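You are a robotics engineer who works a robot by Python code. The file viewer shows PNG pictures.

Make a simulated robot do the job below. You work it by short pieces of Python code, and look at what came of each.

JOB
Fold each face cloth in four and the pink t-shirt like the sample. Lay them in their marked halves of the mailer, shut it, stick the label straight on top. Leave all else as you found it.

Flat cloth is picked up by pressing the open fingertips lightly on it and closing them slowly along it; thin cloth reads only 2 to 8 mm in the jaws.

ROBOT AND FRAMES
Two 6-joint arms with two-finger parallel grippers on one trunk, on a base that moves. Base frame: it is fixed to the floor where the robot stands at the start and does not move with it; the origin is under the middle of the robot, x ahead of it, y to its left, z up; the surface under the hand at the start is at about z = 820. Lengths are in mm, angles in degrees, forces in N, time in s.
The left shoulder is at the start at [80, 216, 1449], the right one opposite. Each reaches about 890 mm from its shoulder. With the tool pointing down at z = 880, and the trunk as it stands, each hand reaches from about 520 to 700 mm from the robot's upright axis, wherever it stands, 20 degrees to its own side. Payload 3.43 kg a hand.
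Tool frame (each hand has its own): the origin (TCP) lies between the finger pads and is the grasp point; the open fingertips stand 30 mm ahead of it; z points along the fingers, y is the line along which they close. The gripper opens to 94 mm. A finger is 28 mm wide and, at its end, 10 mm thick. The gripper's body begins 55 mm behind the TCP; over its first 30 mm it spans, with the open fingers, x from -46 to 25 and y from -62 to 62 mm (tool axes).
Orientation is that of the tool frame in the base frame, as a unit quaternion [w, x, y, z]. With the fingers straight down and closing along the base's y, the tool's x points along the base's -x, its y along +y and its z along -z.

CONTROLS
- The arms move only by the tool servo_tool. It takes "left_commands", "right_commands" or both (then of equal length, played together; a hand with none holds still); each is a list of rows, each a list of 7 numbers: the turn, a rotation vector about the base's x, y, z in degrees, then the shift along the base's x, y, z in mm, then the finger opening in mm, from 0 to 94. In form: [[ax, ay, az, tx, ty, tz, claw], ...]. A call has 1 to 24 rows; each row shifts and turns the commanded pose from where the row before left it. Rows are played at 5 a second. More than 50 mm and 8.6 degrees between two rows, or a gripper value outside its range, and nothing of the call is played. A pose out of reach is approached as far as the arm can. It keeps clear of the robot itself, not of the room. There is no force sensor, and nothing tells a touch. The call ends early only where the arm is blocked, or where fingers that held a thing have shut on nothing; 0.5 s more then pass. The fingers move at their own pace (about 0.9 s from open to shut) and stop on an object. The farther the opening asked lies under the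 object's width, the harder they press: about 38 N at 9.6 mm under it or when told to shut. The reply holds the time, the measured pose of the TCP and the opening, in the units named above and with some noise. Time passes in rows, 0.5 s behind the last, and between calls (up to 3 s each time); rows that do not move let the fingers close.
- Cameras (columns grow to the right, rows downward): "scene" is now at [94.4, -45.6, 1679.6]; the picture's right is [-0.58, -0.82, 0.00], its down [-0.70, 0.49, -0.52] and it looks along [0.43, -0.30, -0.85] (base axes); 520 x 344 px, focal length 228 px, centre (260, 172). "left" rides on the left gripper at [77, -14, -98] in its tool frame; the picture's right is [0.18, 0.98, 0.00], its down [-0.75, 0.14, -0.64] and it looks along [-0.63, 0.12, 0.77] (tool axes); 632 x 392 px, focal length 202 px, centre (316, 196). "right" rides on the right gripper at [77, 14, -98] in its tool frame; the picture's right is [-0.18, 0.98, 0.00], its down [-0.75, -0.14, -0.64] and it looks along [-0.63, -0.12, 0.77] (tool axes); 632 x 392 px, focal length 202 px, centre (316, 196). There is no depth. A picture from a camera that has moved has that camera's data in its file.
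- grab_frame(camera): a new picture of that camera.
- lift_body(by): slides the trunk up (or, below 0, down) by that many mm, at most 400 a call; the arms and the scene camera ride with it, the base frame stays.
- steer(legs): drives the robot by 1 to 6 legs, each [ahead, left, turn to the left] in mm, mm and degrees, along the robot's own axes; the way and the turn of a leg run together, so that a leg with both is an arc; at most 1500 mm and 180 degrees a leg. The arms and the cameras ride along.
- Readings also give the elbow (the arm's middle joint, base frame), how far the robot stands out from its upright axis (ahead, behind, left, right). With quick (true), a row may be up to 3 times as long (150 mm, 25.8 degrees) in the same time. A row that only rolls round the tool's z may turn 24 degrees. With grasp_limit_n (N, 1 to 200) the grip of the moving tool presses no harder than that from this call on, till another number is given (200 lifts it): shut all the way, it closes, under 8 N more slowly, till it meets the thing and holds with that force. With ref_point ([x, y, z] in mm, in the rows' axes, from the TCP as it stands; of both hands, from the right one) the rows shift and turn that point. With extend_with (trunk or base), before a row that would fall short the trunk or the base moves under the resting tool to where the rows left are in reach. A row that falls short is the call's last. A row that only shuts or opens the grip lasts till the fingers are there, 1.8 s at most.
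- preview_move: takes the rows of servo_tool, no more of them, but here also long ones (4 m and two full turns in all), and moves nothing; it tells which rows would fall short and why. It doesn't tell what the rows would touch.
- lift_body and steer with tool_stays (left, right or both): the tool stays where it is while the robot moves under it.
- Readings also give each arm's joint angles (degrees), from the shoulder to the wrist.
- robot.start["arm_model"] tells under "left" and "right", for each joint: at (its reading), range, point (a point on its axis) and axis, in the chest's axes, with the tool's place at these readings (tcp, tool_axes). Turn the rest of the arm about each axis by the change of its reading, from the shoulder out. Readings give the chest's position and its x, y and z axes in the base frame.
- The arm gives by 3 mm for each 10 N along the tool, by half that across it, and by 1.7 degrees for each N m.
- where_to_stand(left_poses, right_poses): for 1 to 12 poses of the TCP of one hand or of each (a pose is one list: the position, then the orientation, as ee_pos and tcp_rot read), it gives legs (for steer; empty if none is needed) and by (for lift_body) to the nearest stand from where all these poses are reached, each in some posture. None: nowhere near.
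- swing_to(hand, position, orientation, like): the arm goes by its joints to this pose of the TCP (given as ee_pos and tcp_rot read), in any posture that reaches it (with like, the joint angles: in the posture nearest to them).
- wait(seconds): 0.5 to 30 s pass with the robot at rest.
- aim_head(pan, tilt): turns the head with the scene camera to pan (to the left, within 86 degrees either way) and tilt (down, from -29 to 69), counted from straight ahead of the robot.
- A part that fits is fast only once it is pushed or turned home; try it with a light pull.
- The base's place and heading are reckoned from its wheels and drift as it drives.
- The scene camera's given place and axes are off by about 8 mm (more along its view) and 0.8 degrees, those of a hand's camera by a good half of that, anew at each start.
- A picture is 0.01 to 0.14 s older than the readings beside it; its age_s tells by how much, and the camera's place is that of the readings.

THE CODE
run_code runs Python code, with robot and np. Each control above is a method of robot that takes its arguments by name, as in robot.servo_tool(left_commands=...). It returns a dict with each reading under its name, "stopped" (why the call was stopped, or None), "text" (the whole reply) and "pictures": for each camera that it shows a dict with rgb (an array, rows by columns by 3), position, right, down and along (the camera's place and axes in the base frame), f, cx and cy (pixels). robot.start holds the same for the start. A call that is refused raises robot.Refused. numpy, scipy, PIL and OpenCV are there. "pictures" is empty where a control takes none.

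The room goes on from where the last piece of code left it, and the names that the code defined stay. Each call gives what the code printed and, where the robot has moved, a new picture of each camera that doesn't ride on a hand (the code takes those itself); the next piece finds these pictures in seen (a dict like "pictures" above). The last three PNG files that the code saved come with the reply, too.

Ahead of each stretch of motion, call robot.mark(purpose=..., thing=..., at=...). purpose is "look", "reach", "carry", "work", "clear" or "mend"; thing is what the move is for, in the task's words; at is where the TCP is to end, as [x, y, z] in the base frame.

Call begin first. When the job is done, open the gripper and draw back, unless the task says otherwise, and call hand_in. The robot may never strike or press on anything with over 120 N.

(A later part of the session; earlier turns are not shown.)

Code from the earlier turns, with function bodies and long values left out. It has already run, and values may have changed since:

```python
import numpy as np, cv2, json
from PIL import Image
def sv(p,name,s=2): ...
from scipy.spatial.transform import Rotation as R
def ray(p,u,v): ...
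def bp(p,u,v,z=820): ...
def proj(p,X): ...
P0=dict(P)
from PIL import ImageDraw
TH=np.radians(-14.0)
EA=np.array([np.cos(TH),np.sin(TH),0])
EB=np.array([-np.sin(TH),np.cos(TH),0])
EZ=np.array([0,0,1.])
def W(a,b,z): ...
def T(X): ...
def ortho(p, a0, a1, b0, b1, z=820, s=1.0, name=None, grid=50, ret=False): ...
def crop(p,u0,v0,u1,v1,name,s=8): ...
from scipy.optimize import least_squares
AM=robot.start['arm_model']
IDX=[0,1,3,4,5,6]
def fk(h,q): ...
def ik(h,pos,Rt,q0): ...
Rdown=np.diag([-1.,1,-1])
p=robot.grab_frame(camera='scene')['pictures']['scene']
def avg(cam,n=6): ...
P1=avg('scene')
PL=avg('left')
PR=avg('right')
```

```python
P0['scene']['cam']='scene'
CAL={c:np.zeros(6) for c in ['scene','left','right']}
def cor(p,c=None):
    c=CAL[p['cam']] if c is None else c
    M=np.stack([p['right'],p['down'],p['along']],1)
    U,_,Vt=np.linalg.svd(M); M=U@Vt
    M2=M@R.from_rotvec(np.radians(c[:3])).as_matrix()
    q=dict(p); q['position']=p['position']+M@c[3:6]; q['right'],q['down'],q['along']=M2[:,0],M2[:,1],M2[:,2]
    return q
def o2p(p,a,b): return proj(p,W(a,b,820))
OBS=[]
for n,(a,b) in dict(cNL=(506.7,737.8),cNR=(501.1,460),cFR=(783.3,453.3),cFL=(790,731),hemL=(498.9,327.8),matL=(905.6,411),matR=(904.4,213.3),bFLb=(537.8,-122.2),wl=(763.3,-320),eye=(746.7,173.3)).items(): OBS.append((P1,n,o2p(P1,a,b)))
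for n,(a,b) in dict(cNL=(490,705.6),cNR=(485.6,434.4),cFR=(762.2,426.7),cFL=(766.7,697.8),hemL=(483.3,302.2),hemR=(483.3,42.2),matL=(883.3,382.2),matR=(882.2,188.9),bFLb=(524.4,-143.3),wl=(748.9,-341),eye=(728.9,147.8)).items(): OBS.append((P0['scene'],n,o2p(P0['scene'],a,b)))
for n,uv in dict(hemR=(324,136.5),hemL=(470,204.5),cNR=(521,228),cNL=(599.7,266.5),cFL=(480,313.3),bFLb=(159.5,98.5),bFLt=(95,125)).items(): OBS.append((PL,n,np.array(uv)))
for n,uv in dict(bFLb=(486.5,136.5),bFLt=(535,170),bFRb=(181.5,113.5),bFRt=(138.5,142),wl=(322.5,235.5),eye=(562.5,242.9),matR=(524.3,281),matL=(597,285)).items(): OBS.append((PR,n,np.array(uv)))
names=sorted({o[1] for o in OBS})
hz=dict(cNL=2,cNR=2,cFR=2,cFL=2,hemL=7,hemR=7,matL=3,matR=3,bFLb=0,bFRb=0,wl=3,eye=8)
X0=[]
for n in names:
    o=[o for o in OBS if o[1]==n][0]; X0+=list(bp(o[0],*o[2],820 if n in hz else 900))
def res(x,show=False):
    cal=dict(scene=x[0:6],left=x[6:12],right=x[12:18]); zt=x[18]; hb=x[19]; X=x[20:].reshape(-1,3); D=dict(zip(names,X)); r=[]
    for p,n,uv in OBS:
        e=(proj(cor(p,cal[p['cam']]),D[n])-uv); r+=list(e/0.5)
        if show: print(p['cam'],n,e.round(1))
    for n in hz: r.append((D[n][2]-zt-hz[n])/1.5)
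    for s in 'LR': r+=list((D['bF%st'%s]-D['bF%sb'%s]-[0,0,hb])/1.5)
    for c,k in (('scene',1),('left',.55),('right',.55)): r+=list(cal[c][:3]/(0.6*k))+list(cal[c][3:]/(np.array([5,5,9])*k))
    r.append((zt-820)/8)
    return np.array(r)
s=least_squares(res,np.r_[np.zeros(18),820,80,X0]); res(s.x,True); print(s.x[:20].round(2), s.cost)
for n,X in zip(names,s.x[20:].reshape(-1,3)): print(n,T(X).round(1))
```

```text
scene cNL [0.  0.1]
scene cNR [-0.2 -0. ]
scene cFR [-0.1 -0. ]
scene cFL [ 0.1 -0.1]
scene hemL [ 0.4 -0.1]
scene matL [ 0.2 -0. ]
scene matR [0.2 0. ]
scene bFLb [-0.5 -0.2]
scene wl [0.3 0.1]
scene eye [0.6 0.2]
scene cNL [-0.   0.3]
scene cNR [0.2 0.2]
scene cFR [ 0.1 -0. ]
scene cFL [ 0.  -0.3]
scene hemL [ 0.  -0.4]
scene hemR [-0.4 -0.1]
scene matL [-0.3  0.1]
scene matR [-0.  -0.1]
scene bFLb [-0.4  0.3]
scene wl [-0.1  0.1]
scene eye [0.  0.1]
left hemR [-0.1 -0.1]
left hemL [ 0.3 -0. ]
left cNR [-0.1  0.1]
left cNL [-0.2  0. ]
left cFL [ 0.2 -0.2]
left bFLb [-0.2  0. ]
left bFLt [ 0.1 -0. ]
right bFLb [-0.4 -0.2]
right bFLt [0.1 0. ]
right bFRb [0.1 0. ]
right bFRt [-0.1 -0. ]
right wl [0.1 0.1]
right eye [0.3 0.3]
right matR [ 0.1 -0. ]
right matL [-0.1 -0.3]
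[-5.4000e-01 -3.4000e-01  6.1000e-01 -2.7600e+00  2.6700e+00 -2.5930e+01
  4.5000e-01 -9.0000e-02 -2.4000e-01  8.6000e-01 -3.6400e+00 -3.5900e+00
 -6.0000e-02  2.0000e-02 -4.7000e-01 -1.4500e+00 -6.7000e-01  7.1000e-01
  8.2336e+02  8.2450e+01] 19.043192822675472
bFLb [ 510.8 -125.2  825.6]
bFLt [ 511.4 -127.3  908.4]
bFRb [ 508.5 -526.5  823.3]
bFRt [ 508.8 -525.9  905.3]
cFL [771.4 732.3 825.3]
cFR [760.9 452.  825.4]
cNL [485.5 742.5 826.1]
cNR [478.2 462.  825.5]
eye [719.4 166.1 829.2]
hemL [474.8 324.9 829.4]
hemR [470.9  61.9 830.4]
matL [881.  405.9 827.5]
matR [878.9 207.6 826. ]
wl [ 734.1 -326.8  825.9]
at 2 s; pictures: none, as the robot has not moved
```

```python
CAL['scene']=s.x[0:6].copy(); CAL['left']=s.x[6:12].copy(); CAL['right']=s.x[12:18].copy(); ZT=823.
print('leg',T(bp(cor(P1),567/3,667/3,0)).round(),T(bp(cor(P0['scene']),306/3,910/3,0)).round(),T(bp(cor(PL),915/2,290/2,0)).round())
S=dict(robot.start)
def upd(r):
    global S
    S={**S,**{k:v for k,v in r.items() if k not in('pictures','text')}}
    if r.get('stopped'): print('STOPPED:',r['stopped'])
    return r
def goto(a,b,hd=-14.0,**kw):
    x,y,h=S['robot x, y, heading']; tgt=W(a,b,0)[:2]; d=tgt-np.array([x,y]); th=np.radians(hd-h); ang=np.radians(h)+th/2
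    k=1 if abs(th)<1e-6 else (th/2)/np.sin(th/2)
    v=np.array([[np.cos(ang),np.sin(ang)],[-np.sin(ang),np.cos(ang)]])@d*k
    r=upd(robot.steer(legs=[[float(v[0]),float(v[1]),float(hd-h)]],**kw))
    x,y,h=S['robot x, y, heading']; print('robot',T([x,y,0]).round(1),h); return r
robot.mark(purpose='reach',thing='cream face cloth',at=W(560,530,972).round().tolist())
r=goto(110,600); print(r['text'])
r=upd(robot.aim_head(pan=0,tilt=60))
A1=avg('scene'); sv(A1,'scene.png',3)
ortho(cor(A1),400,1150,0,1050,z=ZT+2,s=1.4,name='o1.png')
```

```text
leg [505. 948.   0.] [503. 947.   0.] [505. 950.   0.]
robot [104.1 607.7   0. ] -13.3
time_s: 5.5
left_ee_pos: [675.7, 394.0, 972.4]
left_tcp_rot: [0.0, 0.116, 0.993, -0.001]
left_finger_gap: 94.0
left_joint angles: [-37.0, 19.6, 0.0, 87.5, 0.0, -107.0, 37.0]
left_elbow: [474.0, 635.0, 1120.0]
right_ee_pos: [521.6, 24.4, 989.9]
right_tcp_rot: [0.0, 0.116, 0.993, -0.001]
right_finger_gap: 94.0
right_joint angles: [38.4, 8.9, 0.0, 105.6, 0.0, -114.4, -38.4]
right_elbow: [332.0, 263.0, 1097.0]
trunk travel left (down, up): [-781.0, 59.0]
robot x, y, heading: [248.0, 564.5, -13.3]
stands out: [510.0, 340.0, 360.0, 520.0]
chest position: [247.7, 564.7, 1449.0]
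chest axes: [[0.9733, -0.2296, -0.0004], [0.2296, 0.9733, -0.001], [0.0007, 0.0008, 1.0]]
head pan, tilt: [14.9, 52.0]
at 7 s; pictures: scene, scene.png, o1.png
```

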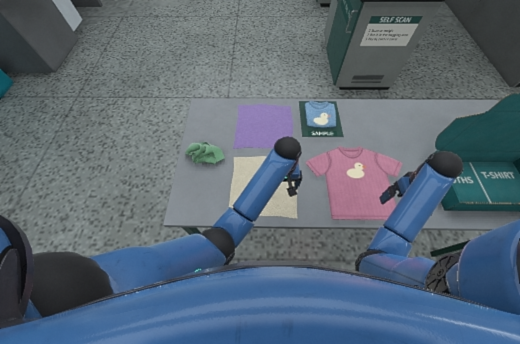

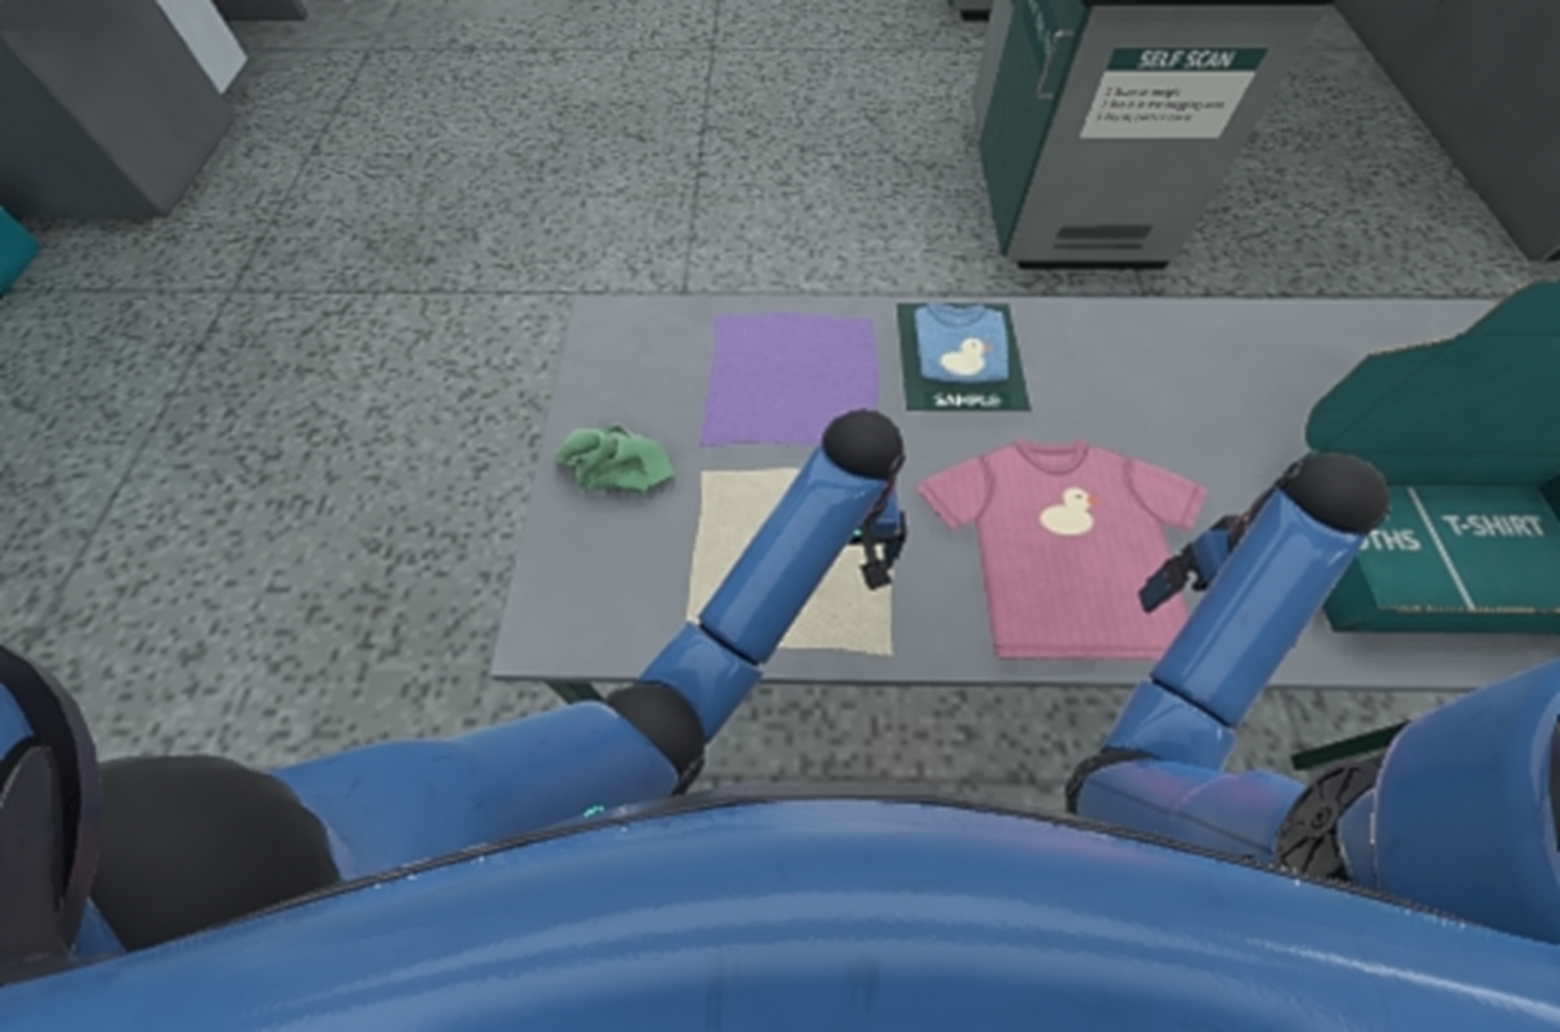

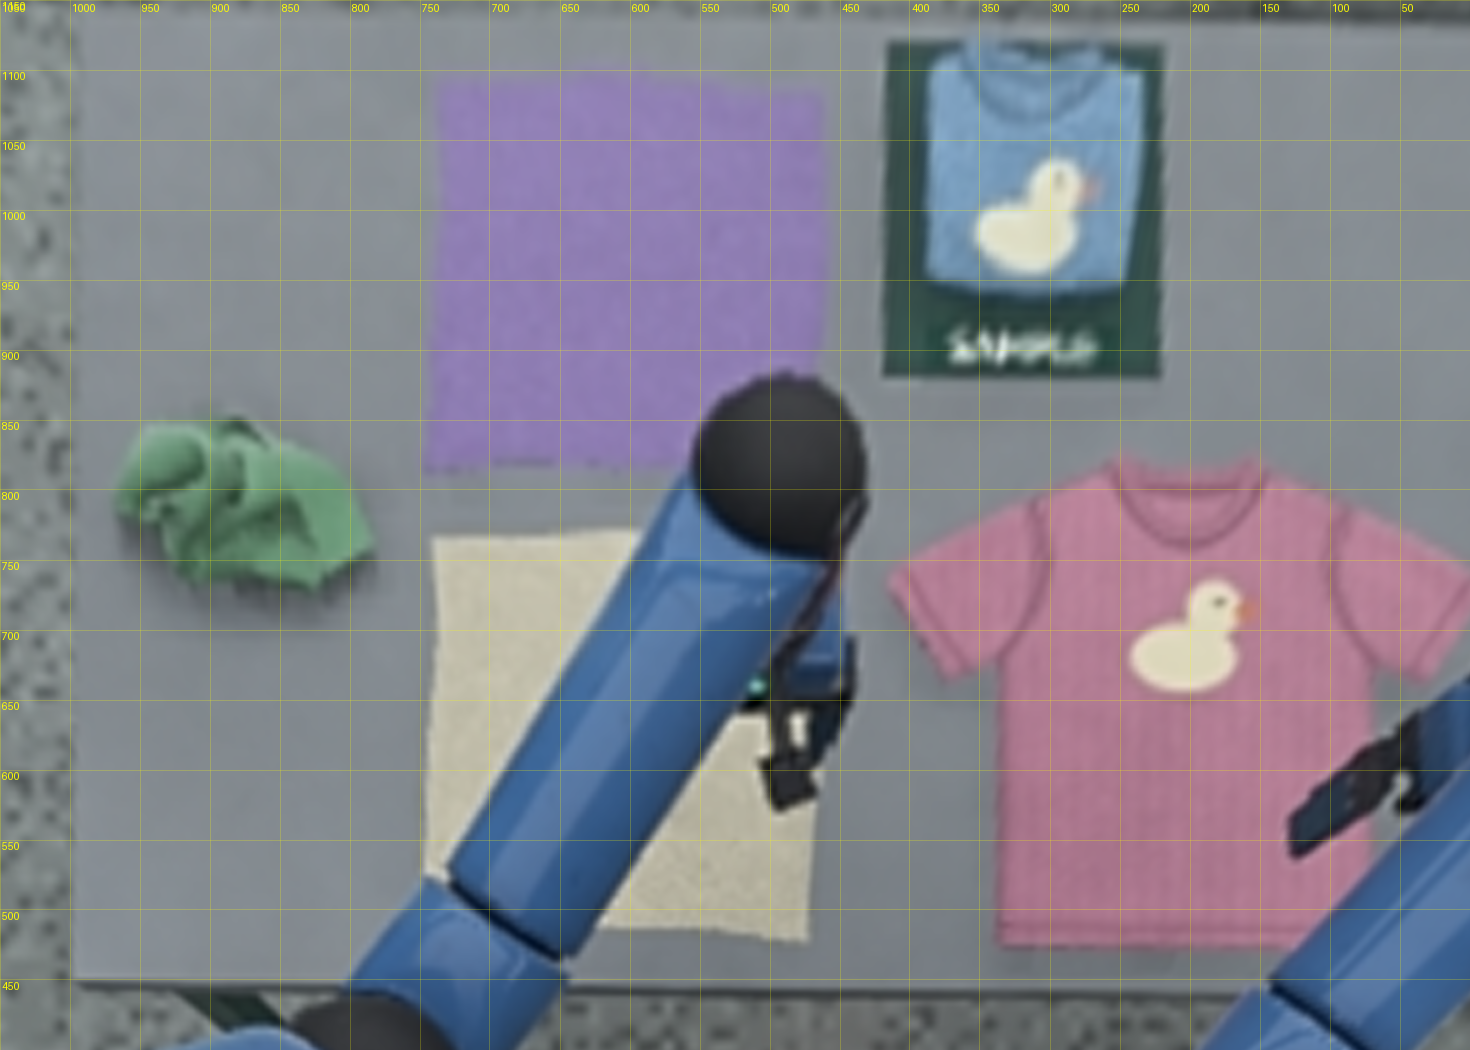

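```python
AL=avg('left'); AR=avg('right'); sv(AL,'l.png',2); sv(AR,'r.png',2)
ortho(cor(AL),420,820,400,1000,z=ZT+2,s=2.4,name='o1.png')
```

```text
at 7 s; pictures: l.png, r.png, o1.png
```

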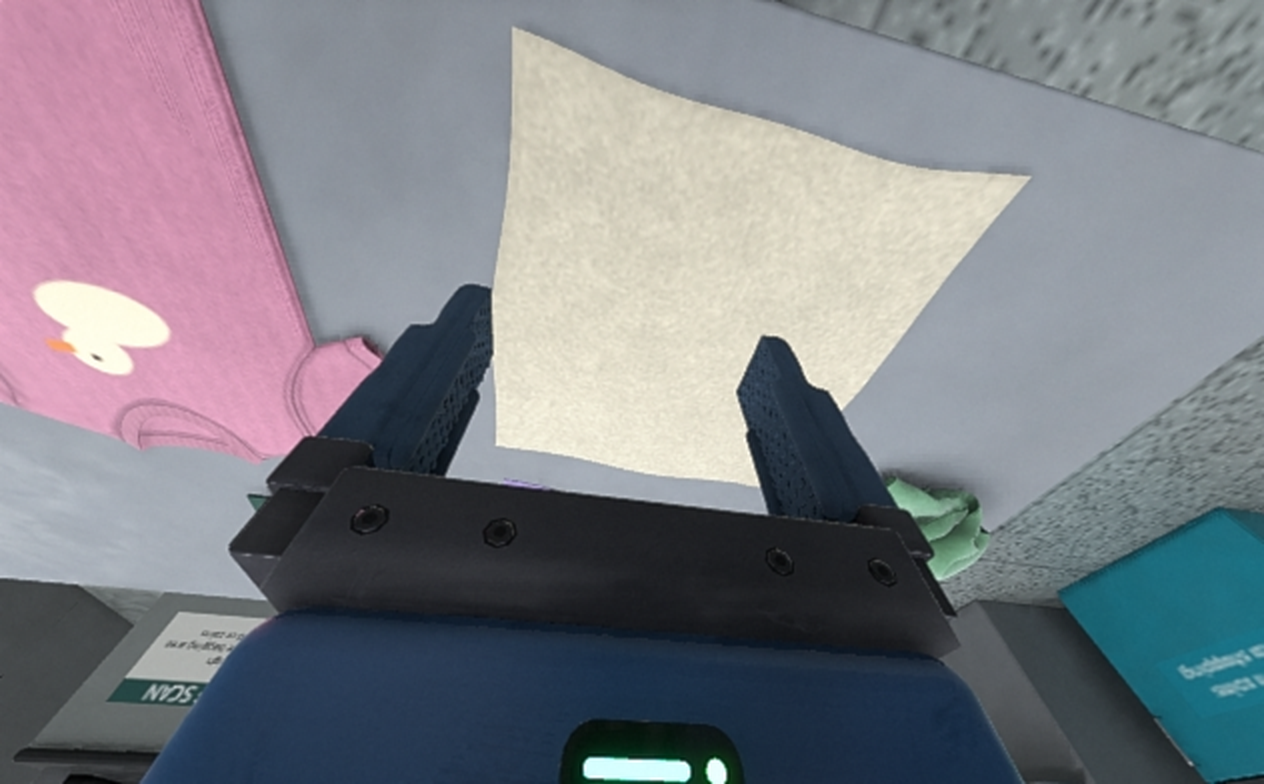

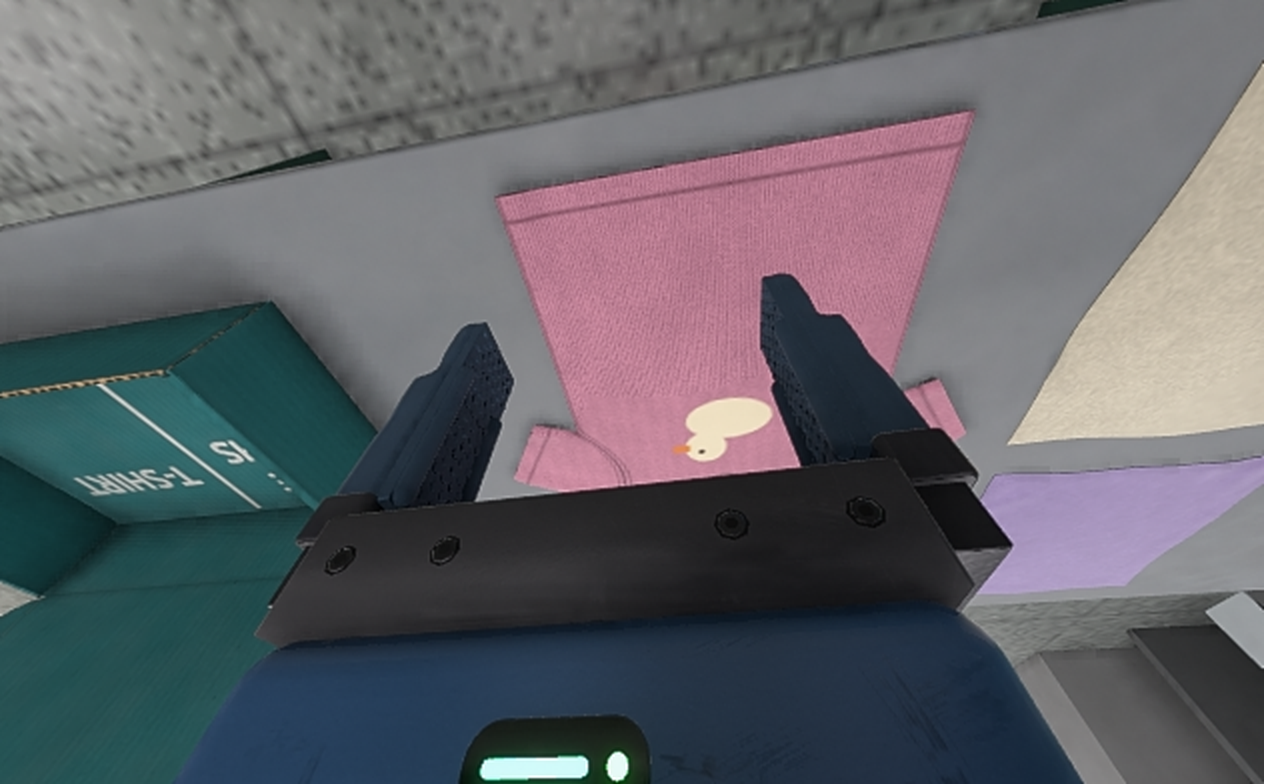

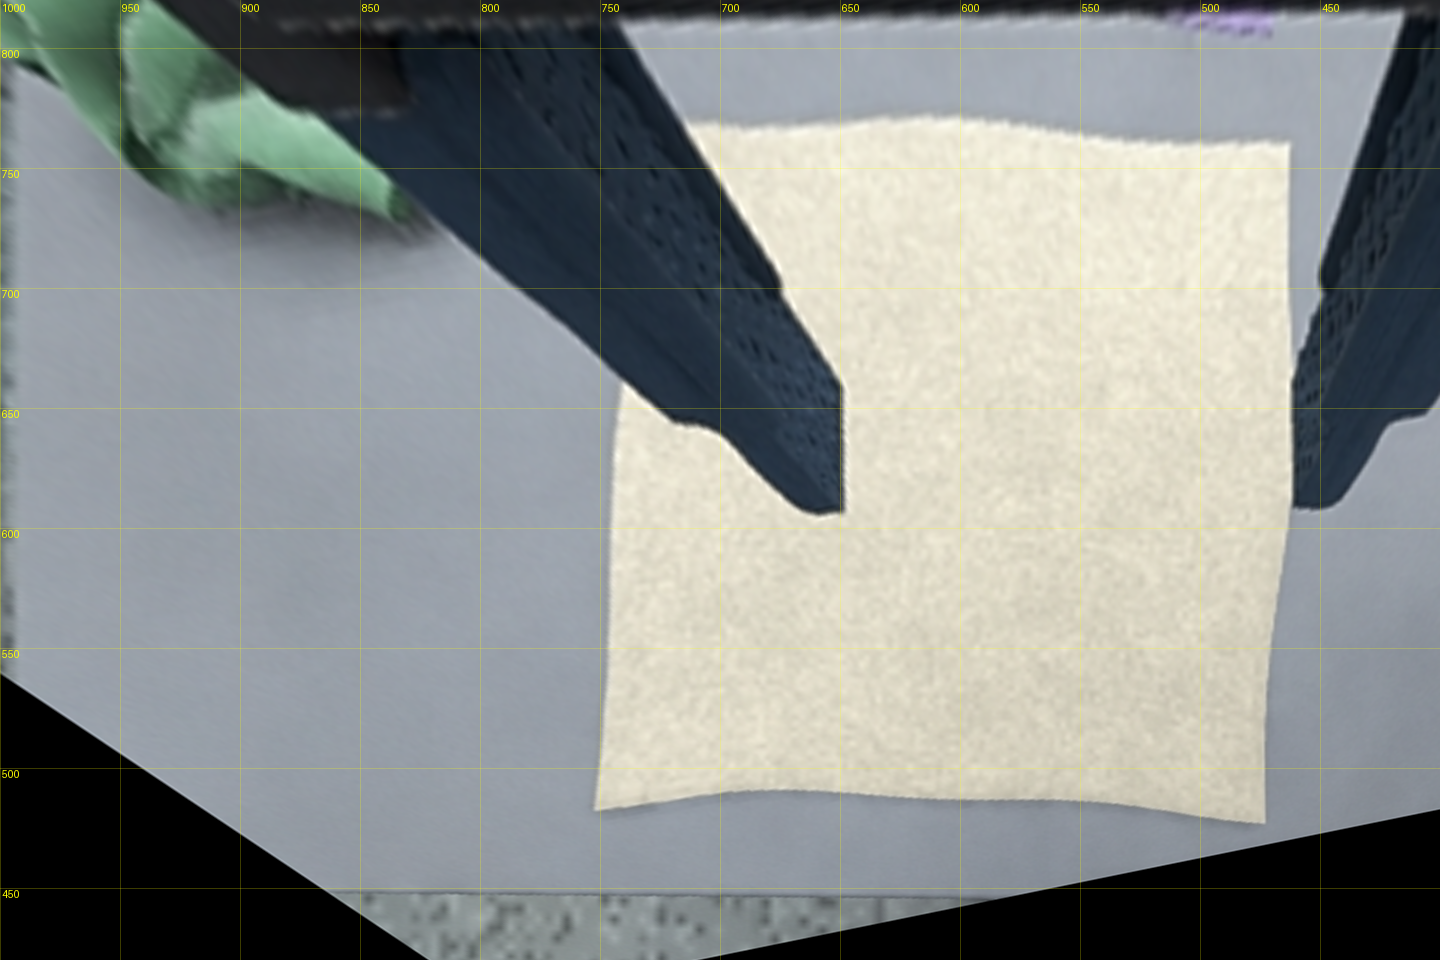

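```python
from scipy.interpolate import PchipInterpolator, CubicSpline
from scipy.spatial.transform import Slerp, RotationSpline
RT=np.stack([EA,EB,EZ],1)
def ori(yaw=0,ta=0,tb=0):
    # yaw about up (0: camera on the robot's side, closing along b). ta: fingers point toward +a, tb: toward +b
    M=R.from_euler('z',yaw,degrees=True).as_matrix()@Rdown
    v=np.array([tb,-ta,0.]); M=R.from_rotvec(np.radians(v)).as_matrix()@M
    return RT@M
def q2m(q): return R.from_quat([q[1],q[2],q[3],q[0]]).as_matrix()
def m2q(M): q=R.from_matrix(M).as_quat(); return [q[3],q[0],q[1],q[2]]
def meas(h): return np.array(S[h+'_ee_pos']),q2m(S[h+'_tcp_rot']),S[h+'_finger_gap']
CMD={}
def sync(h=None):
    for k in ([h] if h else ['left','right']):
        p,M,g=meas(k); CMD[k]=(p,M,CMD[k][2] if k in CMD else g)
sync()
TIP=30.
def tipT(h):
    p,M,g=meas(h); return T(p+TIP*M[:,2])
def wp(a,b,hh,M,g):
    # way point by the fingertips' middle; hh above the table
    return (W(a,b,ZT+hh)-TIP*M[:,2],M,g)
def seglen(w0,w1,v,om):
    return max(np.linalg.norm(w1[0]-w0[0])/v,np.degrees(R.from_matrix(w1[1]@w0[1].T).magnitude())/om,0.02)
def mkpath(d,v=36.,om=6.5,n=None,start=None,ease=0.22):
    # d: {hand:[way points]} of equal length; v mm per row
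    hs=list(d); Wp={h:[(start or CMD)[h]]+list(d[h]) for h in hs}; m=len(Wp[hs[0]])
    vs=np.broadcast_to(v,(m-1,))
    dt=[max(seglen(Wp[h][i],Wp[h][i+1],vs[i],om) for h in hs) for i in range(m-1)]
    t=np.r_[0,np.cumsum(dt)]; N=n or int(np.ceil(t[-1]*1.12+0.5))
    while True:
        u=np.linspace(0,1,400); e=min(ease,1.5/N); sp=np.minimum(1,np.minimum(u,1-u)/e*0.8+0.2); cs=np.r_[0,np.cumsum(sp[1:]+sp[:-1])]; cs/=cs[-1]
        tt=np.interp(np.arange(1,N+1)/N,u,cs)*t[-1]; tt[-1]=t[-1]; out={}; ok=True
        for h in hs:
            tips=np.array([T(w[0]+TIP*w[1][:,2]) for w in Wp[h]]); Pp=PchipInterpolator(t,tips)(tt)
            Ms=Slerp(t,R.from_matrix([w[1] for w in Wp[h]]))(tt).as_matrix(); G=np.interp(tt,t,[w[2] for w in Wp[h]])
            out[h]=[(RT@Pp[i]-TIP*Ms[i][:,2],Ms[i],G[i]) for i in range(N)]
            pr=Wp[h][0]
            for w in out[h]:
                if seglen(pr,w,49.5,8.5)>1: ok=False
                pr=w
        if ok: return out
        N+=1
def torows(h,ws,pr=None):
    pr=pr or CMD[h]; rows=[]
    for w in ws:
        rows.append([float(x) for x in list(np.degrees(R.from_matrix(w[1]@pr[1].T).as_rotvec()))+list(w[0]-pr[0])+[min(94,max(0,w[2]))]]); pr=w
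    return rows
def chk(out,dz=0,shift=np.zeros(3),verbose=False):
    C=np.array(S['chest axes']).T; c=np.array(S['chest position'])+[0,0,dz]+shift; good=True
    for h,ws in out.items():
        q=S[h+'_joint angles']; Q=[]; E=[]
        for w in ws:
            q,e=ik(h,C.T@(w[0]-c),C.T@w[1],q); Q.append(q); E.append(e)
        Q=np.array(Q); st=np.abs(np.diff(np.vstack([S[h+'_joint angles'],Q]),axis=0)).max(0)
        print(h,'rows',len(ws),'err',np.round(max(E),1),[i for i,e in enumerate(E) if e>1],'min',Q.min(0)[IDX].round(),'max',Q.max(0)[IDX].round(),'step',st[IDX].round())
        if verbose: print(np.c_[Q[:,IDX].round(),np.round(E,1)])
        if max(E)>1: good=False
    return good
def state():
    for h in ['left','right']:
        p,M,g=meas(h); print(h,'tip',(tipT(h)-[0,0,ZT]).round(1),'gap',g,'meas-cmd',T(p-CMD[h][0]).round(1),np.degrees(RT.T@R.from_matrix(M@CMD[h][1].T).as_rotvec()).round(1),'q',np.array(S[h+'_joint angles'])[IDX].round())
    print('t',S['time_s'],'chest z',S['chest position'][2])
LAST=None
def play(out,show=True,**kw):
    global LAST
    N=len(next(iter(out.values()))); k=int(np.ceil(N/24)); cuts=np.linspace(0,N,k+1).round().astype(int)
    for i in range(k):
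        args={h+'_commands':torows(h,ws[cuts[i]:cuts[i+1]]) for h,ws in out.items()}
        r=upd(robot.servo_tool(**args,**kw)); LAST=r
        for h,ws in out.items(): CMD[h]=ws[cuts[i+1]-1]
        if r['stopped']:
            print(r['text']); state()
            for h in out: sync(h)
            return False
    if show: state()
    return True
def prev(out):
    args={h+'_commands':torows(h,ws[:24]) for h,ws in out.items()}
    print(robot.preview_move(**args)['text'])
def mark(p,t,a,b,hh): robot.mark(purpose=p,thing=t,at=[float(x) for x in W(a,b,ZT+hh+30).round()])
for uv in [(0,0),(316,0),(400,0),(500,0)]: print(T(bp(cor(AR),*uv,100)).round())
o=mkpath(dict(left=[wp(745,720,60,ori(-85),45),wp(763,724,20,ori(-90),36)],right=[wp(735,470,60,ori(85),45),wp(757,481,20,ori(90),36)]))
for dz in (0,-40,-70): print(dz); chk(o,dz)
prev(o)
```

```text
[ 164. -933.  100.]
[350. 168. 100.]
[399. 459. 100.]
[457. 804. 100.]
0
left rows 17 err 10.6 [16] min [ -36.   19.   12.    0. -107.  -80.] max [-10.  53.  88.   0. -62.  33.] step [ 3. 12. 29.  0. 17.  9.]
right rows 17 err 2.4 [16] min [  -8.    8.   12.   -0. -115.  -81.] max [ 36.  51. 107.  -0. -63. -39.] step [ 5.  9. 21.  0. 12.  5.]
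-40
left rows 17 err 0.0 [] min [ -36.   21.   28.    0. -114.  -80.] max [-10.  47.  93.   0. -76.  33.] step [ 3.  4. 12.  0.  8.  9.]
right rows 17 err 21.2 [0, 1, 2, 3, 4, 5, 6, 7] min [  -8.    7.   39.   -0. -115.  -81.] max [ 36.  42. 113.  -0. -81. -39.] step [ 5.  4. 12.  0.  8.  5.]
-70
left rows 17 err 12.6 [0, 1, 2, 3, 4, 5] min [ -36.   21.   41.    0. -115.  -80.] max [-10.  44.  96.   0. -85.  33.] step [ 3.  3. 10.  0.  8.  9.]
right rows 17 err 37.8 [0, 1, 2, 3, 4, 5, 6, 7, 8, 9] min [  -8.    7.   48.   -0. -115.  -81.] max [ 36.  40. 117.  -0. -88. -39.] step [ 5.  3. 11.  0.  7.  5.]
left hand would fall short: row 17 (row 17: the arm is stretched; short by 17.0 mm and 2.0 degrees; the last pose is in reach with the trunk moved by -150.0 mm; with extend_with the robot looks for a place from which the rows are in reach)
right hand would fall short: row 17 (row 17: the arm is stretched; short by 4.0 mm and 0.0 degrees; the last pose is in reach with the trunk moved by -150.0 mm; with extend_with the robot looks for a place from which the rows are in reach)
at 7 s; pictures: scene
```

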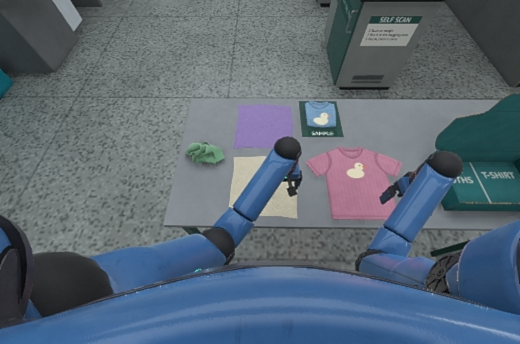

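```python
mark('reach','cream face cloth',763,724,20)
t0=S['time_s']; r=goto(165,600,-14.2); print(S['time_s']-t0,S['stands out']); sync()
o=mkpath(dict(left=[wp(745,718,62,ori(-84),45),wp(760,722,25,ori(-90),36)],right=[wp(730,462,62,ori(84),45),wp(754,482,25,ori(90),36)]),v=42,om=7.5)
if chk(o): play(o)
BL=avg('left'); BR=avg('right'); sv(BL,'l.png',2); sv(BR,'r.png',2); B=avg('scene')
```

```text
robot [167.4 599.7   0. ] -13.9
1.7999999999999998 [510.0, 380.0, 360.0, 520.0]
left rows 15 err 0.0 [] min [ -36.   17.   55.   -0. -108.  -80.] max [-10.  29.  91.   0. -84.  32.] step [ 3.  2.  8.  0.  5. 10.]
right rows 15 err 0.0 [] min [ -11.    5.   57.   -0. -115.  -79.] max [ 36.  28. 109.  -0. -85. -39.] step [ 5.  4. 10.  0.  6.  5.]
left tip [759.1 721.9  25.7] gap 35.9 meas-cmd [-0.9 -0.   0.7] [-0.1 -0.1 -0.1] q [-10.  29.  56.   0. -84. -80.]
right tip [752.6 482.6  25.7] gap 35.9 meas-cmd [-1.4  0.6  0.7] [-0.1  0.1  0. ] q [-11.  28.  57.  -0. -85. -79.]
t 12.0 chest z 1449.0
at 12 s; pictures: scene, l.png, r.png
```

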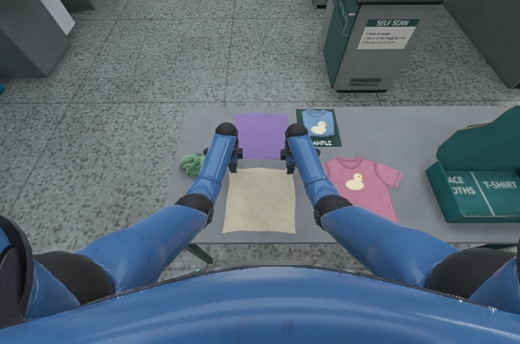

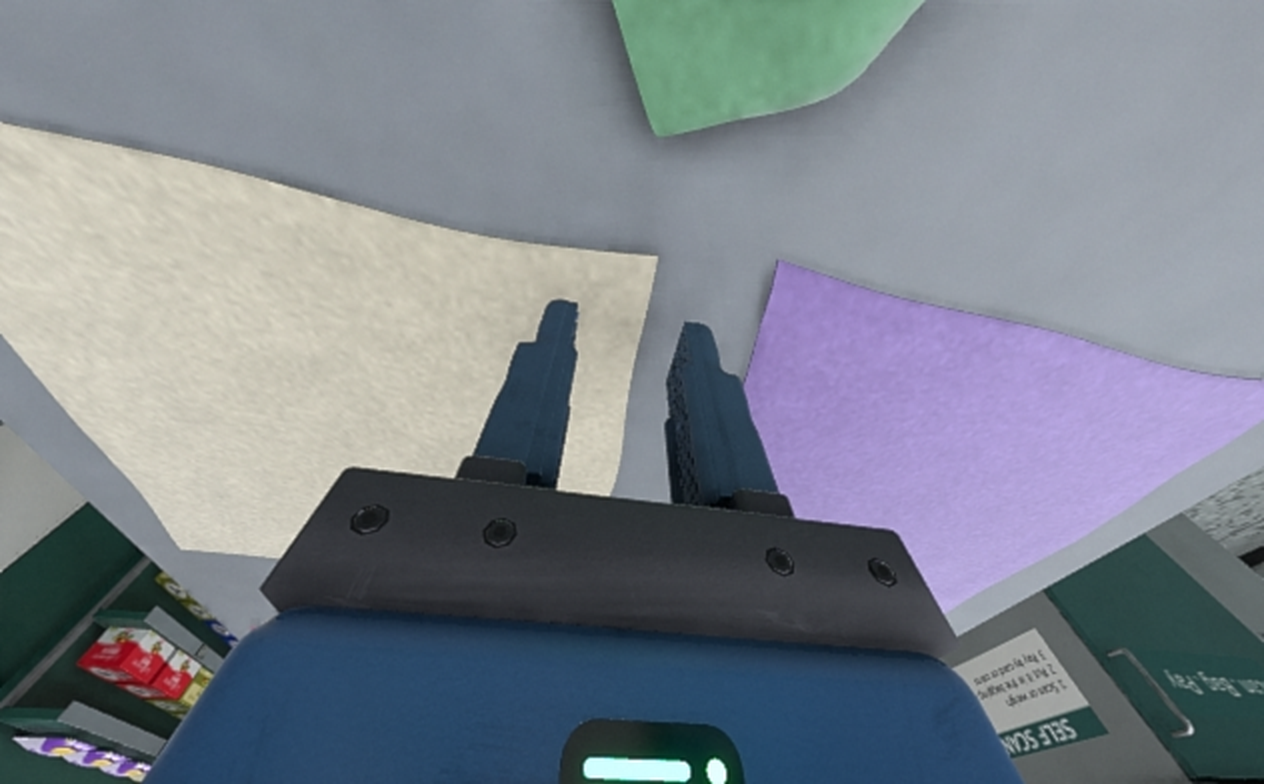

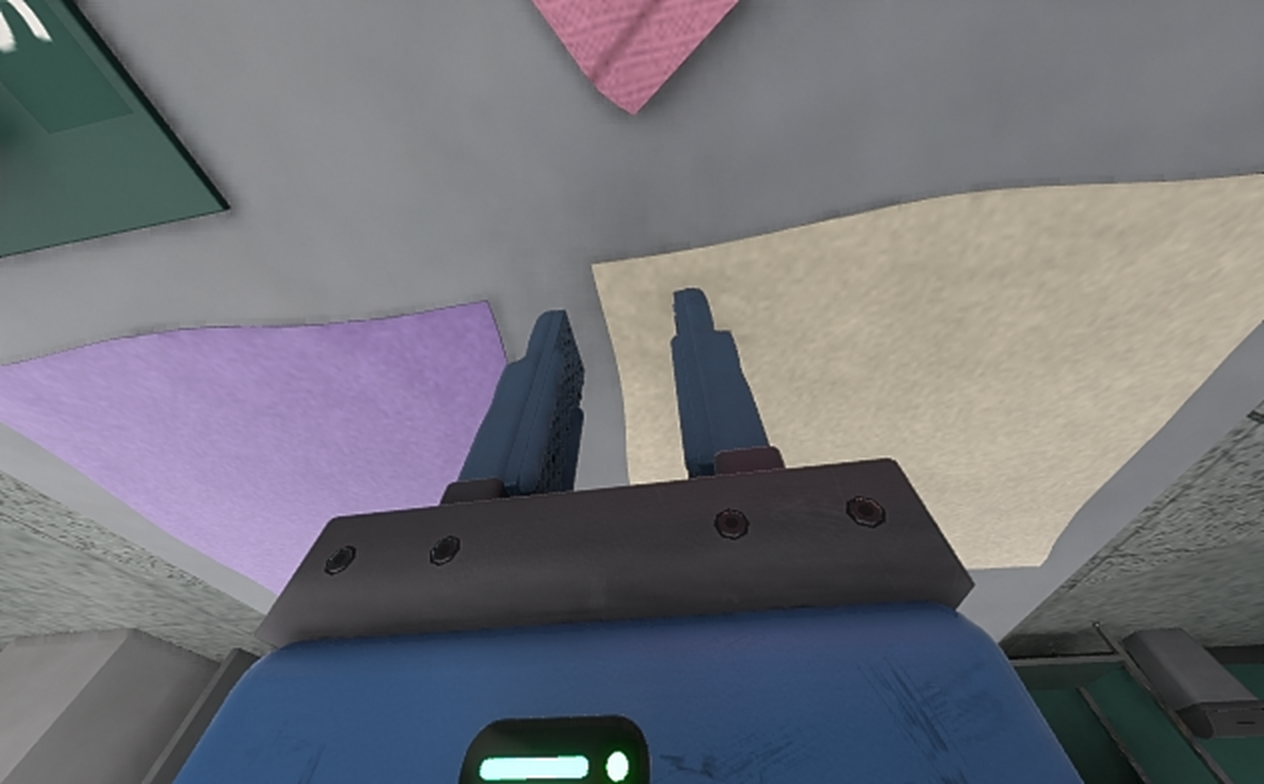

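```python
for o_ in OBS: o_[0]['st']=0
for p in (A1,AL,AR): p['st']=1
for p in (B,BL,BR): p['st']=2
def add(p,d,k=2):
    for n,uv in d.items(): OBS.append((p,n,np.array(uv)/k))
OBS=OBS[:36]
add(AL,dict(cNR=(512,27),cNL=(1032,177),cFR=(496,445),eye=(97,357)))
add(AR,dict(hemR=(496,197),hemL=(975,111),cFR=(1008,444),pNR=(992,475),bFLb=(272,302),eye=(702,452),wl=(260,508)))
add(BL,dict(cFL=(657.5,255.5),pNL=(778.5,259.5),cNR=(180,549)))
add(BR,dict(cFR=(592,264),pNR=(489,299),matL=(229,207),cNL=(1043,565)))
add(A1,dict(cFL=(701.5,470.5),cNR=(892.5,655.5),pNL=(700,445),matL=(906,410),matR=(1031.5,410),hemL=(996,658),eye=(1081,496),bFLb=(1334,632),wl=(1410,488)),3)
hz.update(pNL=2,pNR=2)
TIPOBS=[('left',(14,-47,30),(491,289)),('left',(-14,-47,30),(493,348)),('left',(14,47,30),(762,338)),('left',(-14,47,30),(738,389)),
('left',(14,-18,30),(578,303)),('left',(14,18,30),(684,323)),('left',(-14,18,30),(667,378)),
('right',(14,-47,30),(484,323)),('right',(-14,-47,30),(514,378)),('right',(14,47,30),(762,277)),('right',(-14,47,30),(760,340)),
('right',(14,-18,30),(565,310)),('right',(-14,-18,30),(584,364)),('right',(14,18,30),(673,293))]
TC={}
for h,p in (('left',BL),('right',BR)):
    pp,M,g=meas(h); TC[h]=dict(position=M.T@(p['position']-pp),right=M.T@p['right'],down=M.T@p['down'],along=M.T@p['along'],f=p['f'],cx=p['cx'],cy=p['cy'],cam=h)
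names=sorted({o[1] for o in OBS}); X0=[]
for n in names:
    o_=[o for o in OBS if o[1]==n][0]; X0+=list(bp(o_[0],*o_[2],823 if n in hz else 900))
CEN={0:np.zeros(3),1:W(104,608,0),2:W(167,600,0)}
def res(x,show=False):
    cal=dict(scene=x[0:6],left=x[6:12],right=x[12:18]); zt=x[18]; hb=x[19]; od={0:x[20:23],1:x[23:26],2:np.zeros(3)}; tp=x[26:29]; X=x[29:].reshape(-1,3); D=dict(zip(names,X)); r=[]
    for p,n,uv in OBS:
        d=od[p['st']]; c=CEN[p['st']]; Y=R.from_euler('z',d[2],degrees=True).apply(D[n]-c)+c+[d[0],d[1],0]
        e=(proj(cor(p,cal[p['cam']]),Y)-uv); r+=list(e/0.4)
        if show and np.abs(e).max()>0.6: print(p['cam'],p['st'],n,e.round(1))
    for h,X_,uv in TIPOBS:
        X_=np.array(X_,float)+[np.sign(X_[0])*tp[0],np.sign(X_[1])*tp[1],tp[2]]
        e=proj(cor(TC[h],cal[h]),X_)-np.array(uv)/2; r+=list(e/0.6)
        if show and np.abs(e).max()>0.8: print(h,X_,e.round(1))
    r+=list(tp/np.array([1,1,.7]))
    for n in hz: r.append((D[n][2]-zt-hz[n])/(0.5 if n[0] in 'cp' else 2))
    for s_ in 'LR': r+=list((D['bF%st'%s_]-D['bF%sb'%s_]-[0,0,hb])/1.5)
    for c,k in (('scene',1),('left',.55),('right',.55)): r+=list(cal[c][:3]/(0.6*k))+list(cal[c][3:]/(np.array([5,5,15])*k))
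    r+=list(od[0]/[10,10,1])+list(od[1]/[3,3,.4]); r.append((zt-820)/8)
    return np.array(r)
s=least_squares(res,np.r_[np.zeros(18),823,82,np.zeros(9),X0],loss='soft_l1'); res(s.x,True); np.set_printoptions(suppress=True,linewidth=160); print(s.x[:29].round(2), s.cost)
for n,X in zip(names,s.x[29:].reshape(-1,3)): print(n,T(X).round(1))
```

```text
scene 0 bFLb [-0.9 -0.4]
left 0 cFL [ 0.7 -0. ]
right 1 pNR [1.7 0.1]
left [-12.34995196 -47.94907817  29.96199158] [0.1 1.1]
right [ 12.34995196 -47.94907817  29.96199158] [ 0.9 -0.2]
right [-12.34995196 -47.94907817  29.96199158] [-1.3 -0.7]
right [-12.34995196 -18.94907817  29.96199158] [-0.6  1.1]
[ -0.55  -0.36   0.39  -6.41   2.56 -26.7    0.73   0.07  -0.32   3.08  -2.36   0.04   0.05  -0.05  -0.45   1.95  -0.86   3.23 819.35  82.61  -4.46  -0.7
  -0.54   1.9    2.78  -0.31  -1.65   0.95  -0.04] 42.960070884617714
bFLb [ 517.2 -115.   823. ]
bFLt [ 518.2 -117.1  905.8]
bFRb [ 518.9 -518.   819.2]
bFRt [ 519.4 -517.5  901.7]
cFL [766.9 746.4 821.4]
cFR [762.8 466.8 821. ]
cNL [481.6 755.9 821.7]
cNR [478.4 474.2 821.6]
eye [724.9 180.8 823.5]
hemL [476.7 337.2 824. ]
hemR [475.5  71.5 827.7]
matL [885.1 423.1 822.5]
matR [885.4 223.9 821.1]
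pNL [813.3 753.7 821.3]
pNR [808.8 473.5 821.2]
wl [ 744.1 -315.4  821.6]
at 12 s; pictures: none, as the robot has not moved
```

```python
CAL['scene']=s.x[0:6].copy(); CAL['left']=s.x[6:12].copy(); CAL['right']=s.x[12:18].copy(); ZT=820.
mark('reach','cream face cloth, far corners',763,728,0)
o=mkpath(dict(left=[wp(763,728,8,ori(-90),36),wp(763,728,-1.5,ori(-90),36)],right=[wp(759,484,8,ori(90),36),wp(759,484,-1.5,ori(90),36)]),v=[12,5])
play(o)
def look(*cams,k=2,n=3):
    global V
    for c in cams:
        V[c]=avg(c,n); HIST.append(V[c]); sv(V[c],c+'.png',3 if c=='scene' else k)
V={}; HIST=[]
def zoom(c,name=None,box=(216,100,416,260),s=5):
    V[c]=avg(c,3); HIST.append(V[c]); crop(V[c],*box,name or c+'.png',s)
zoom('left'); zoom('right')
```

```text
left tip [761.3 728.2   1.8] gap 35.9 meas-cmd [-1.8  0.2  3.3] [ 0.  -0.2  0. ] q [ -9.  32.  46.   0. -78. -80.]
right tip [757.8 484.6   2.2] gap 36.2 meas-cmd [-1.3  0.7  3.7] [-0.2 -0.   0. ] q [-11.  32.  46.  -0. -78. -79.]
t 13.4 chest z 1449.2
at 13 s; pictures: scene, left.png, right.png
```

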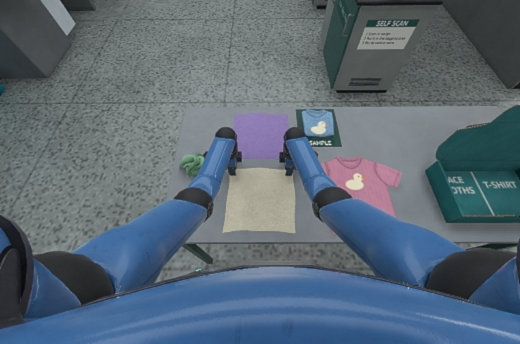

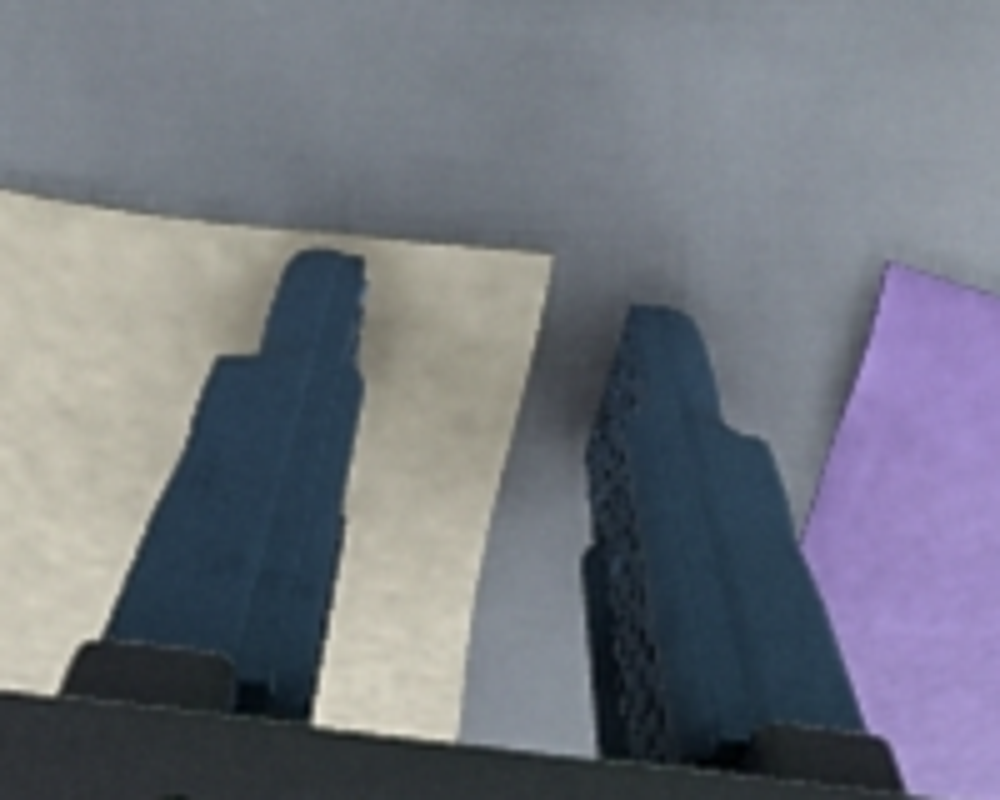

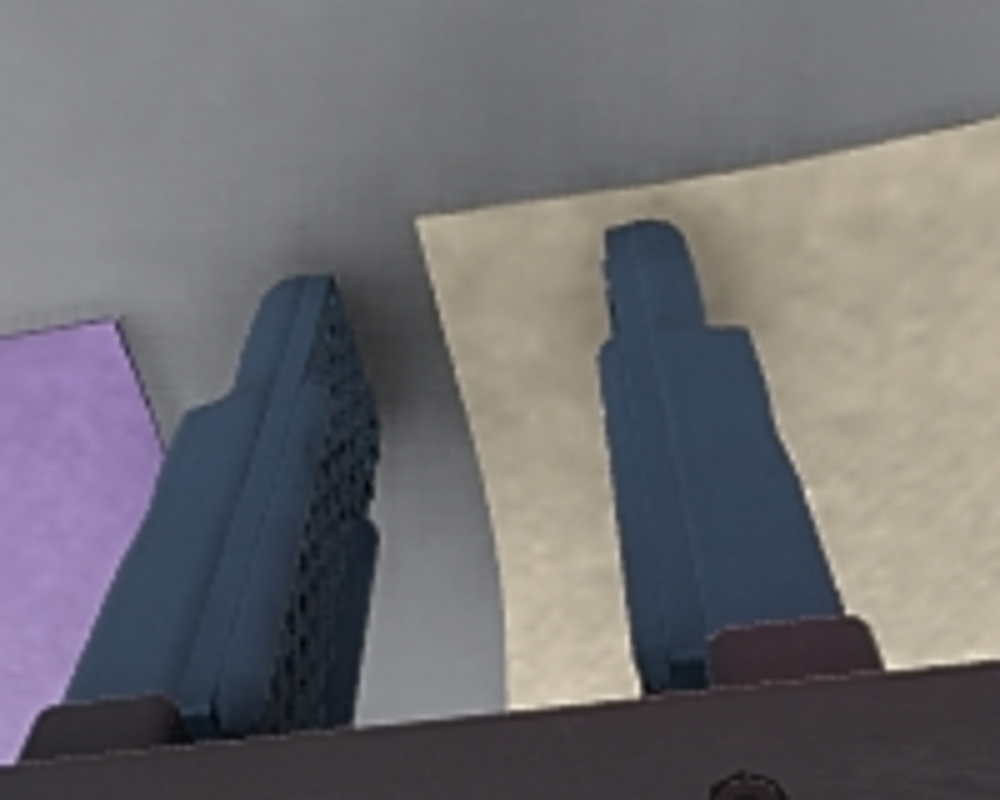

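```python
def gripseq(d,n):
    # d: {hand:(shift in table axes, end opening)}
    out={}
    for h,(sh,g1) in d.items():
        p,M,g=CMD[h]; out[h]=[(p+RT@np.array(sh,float)*(i+1)/n,M,g+(g1-g)*(i+1)/n) for i in range(n)]
    return out
mark('work','cream face cloth, pinch far corners',763,728,0)
play(gripseq(dict(left=((0,0,.5),0),right=((0,0,.5),0)),8))
zoom('left'); zoom('right')
```

```text
left tip [762.  727.5   3. ] gap 6.8 meas-cmd [-1.1 -0.5  4. ] [-0.1 -0.2  0. ] q [ -9.  32.  46.   0. -78. -80.]
right tip [757.6 484.8   2.4] gap 0.0 meas-cmd [-1.5  0.8  3.4] [ 0.1 -0.1  0. ] q [-11.  31.  47.   0. -78. -79.]
t 21.8 chest z 1449.0
at 22 s; pictures: scene, left.png, right.png
```

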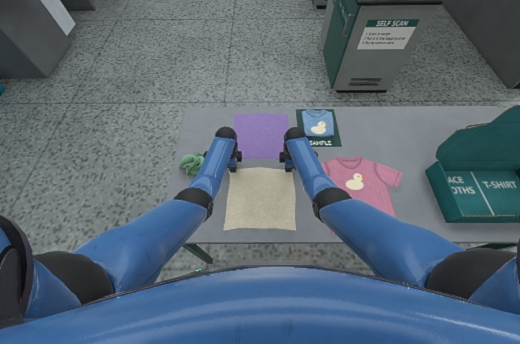

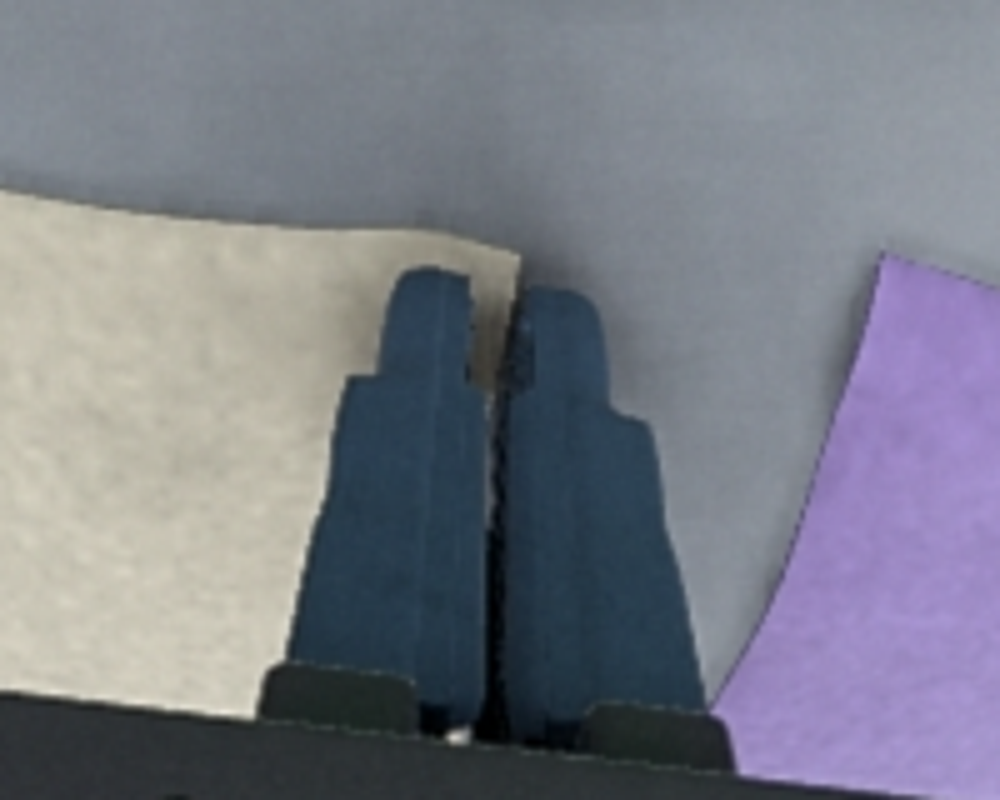

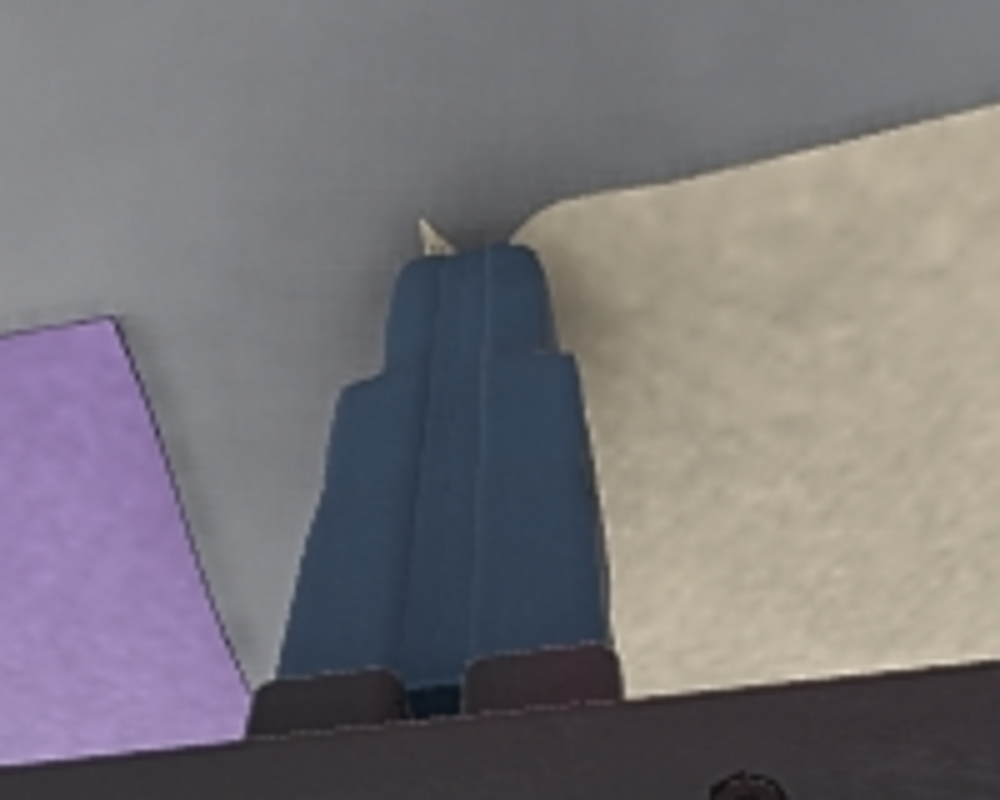

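```python
mark('work','cream face cloth, first fold',735,728,35)
o=mkpath(dict(left=[wp(755,728,14,ori(-90,1),0),wp(738,728,38,ori(-90,5),0)],right=[wp(751,484,14,ori(90,1),0),wp(734,484,38,ori(90,5),0)]),v=14)
play(o); look('left','right')
```

```text
left tip [735.7 728.3  39.2] gap 0.5 meas-cmd [-2.1  0.4  1.2] [-0.3  0.3 -0. ] q [-10.  20.  71.  -1. -87. -80.]
right tip [732.4 484.4  39.1] gap 0.0 meas-cmd [-1.5  0.3  1.1] [0.3 0.3 0. ] q [-12.  20.  71.  -1. -87. -78.]
t 23.4 chest z 1449.0
at 23 s; pictures: scene, left.png, right.png
```

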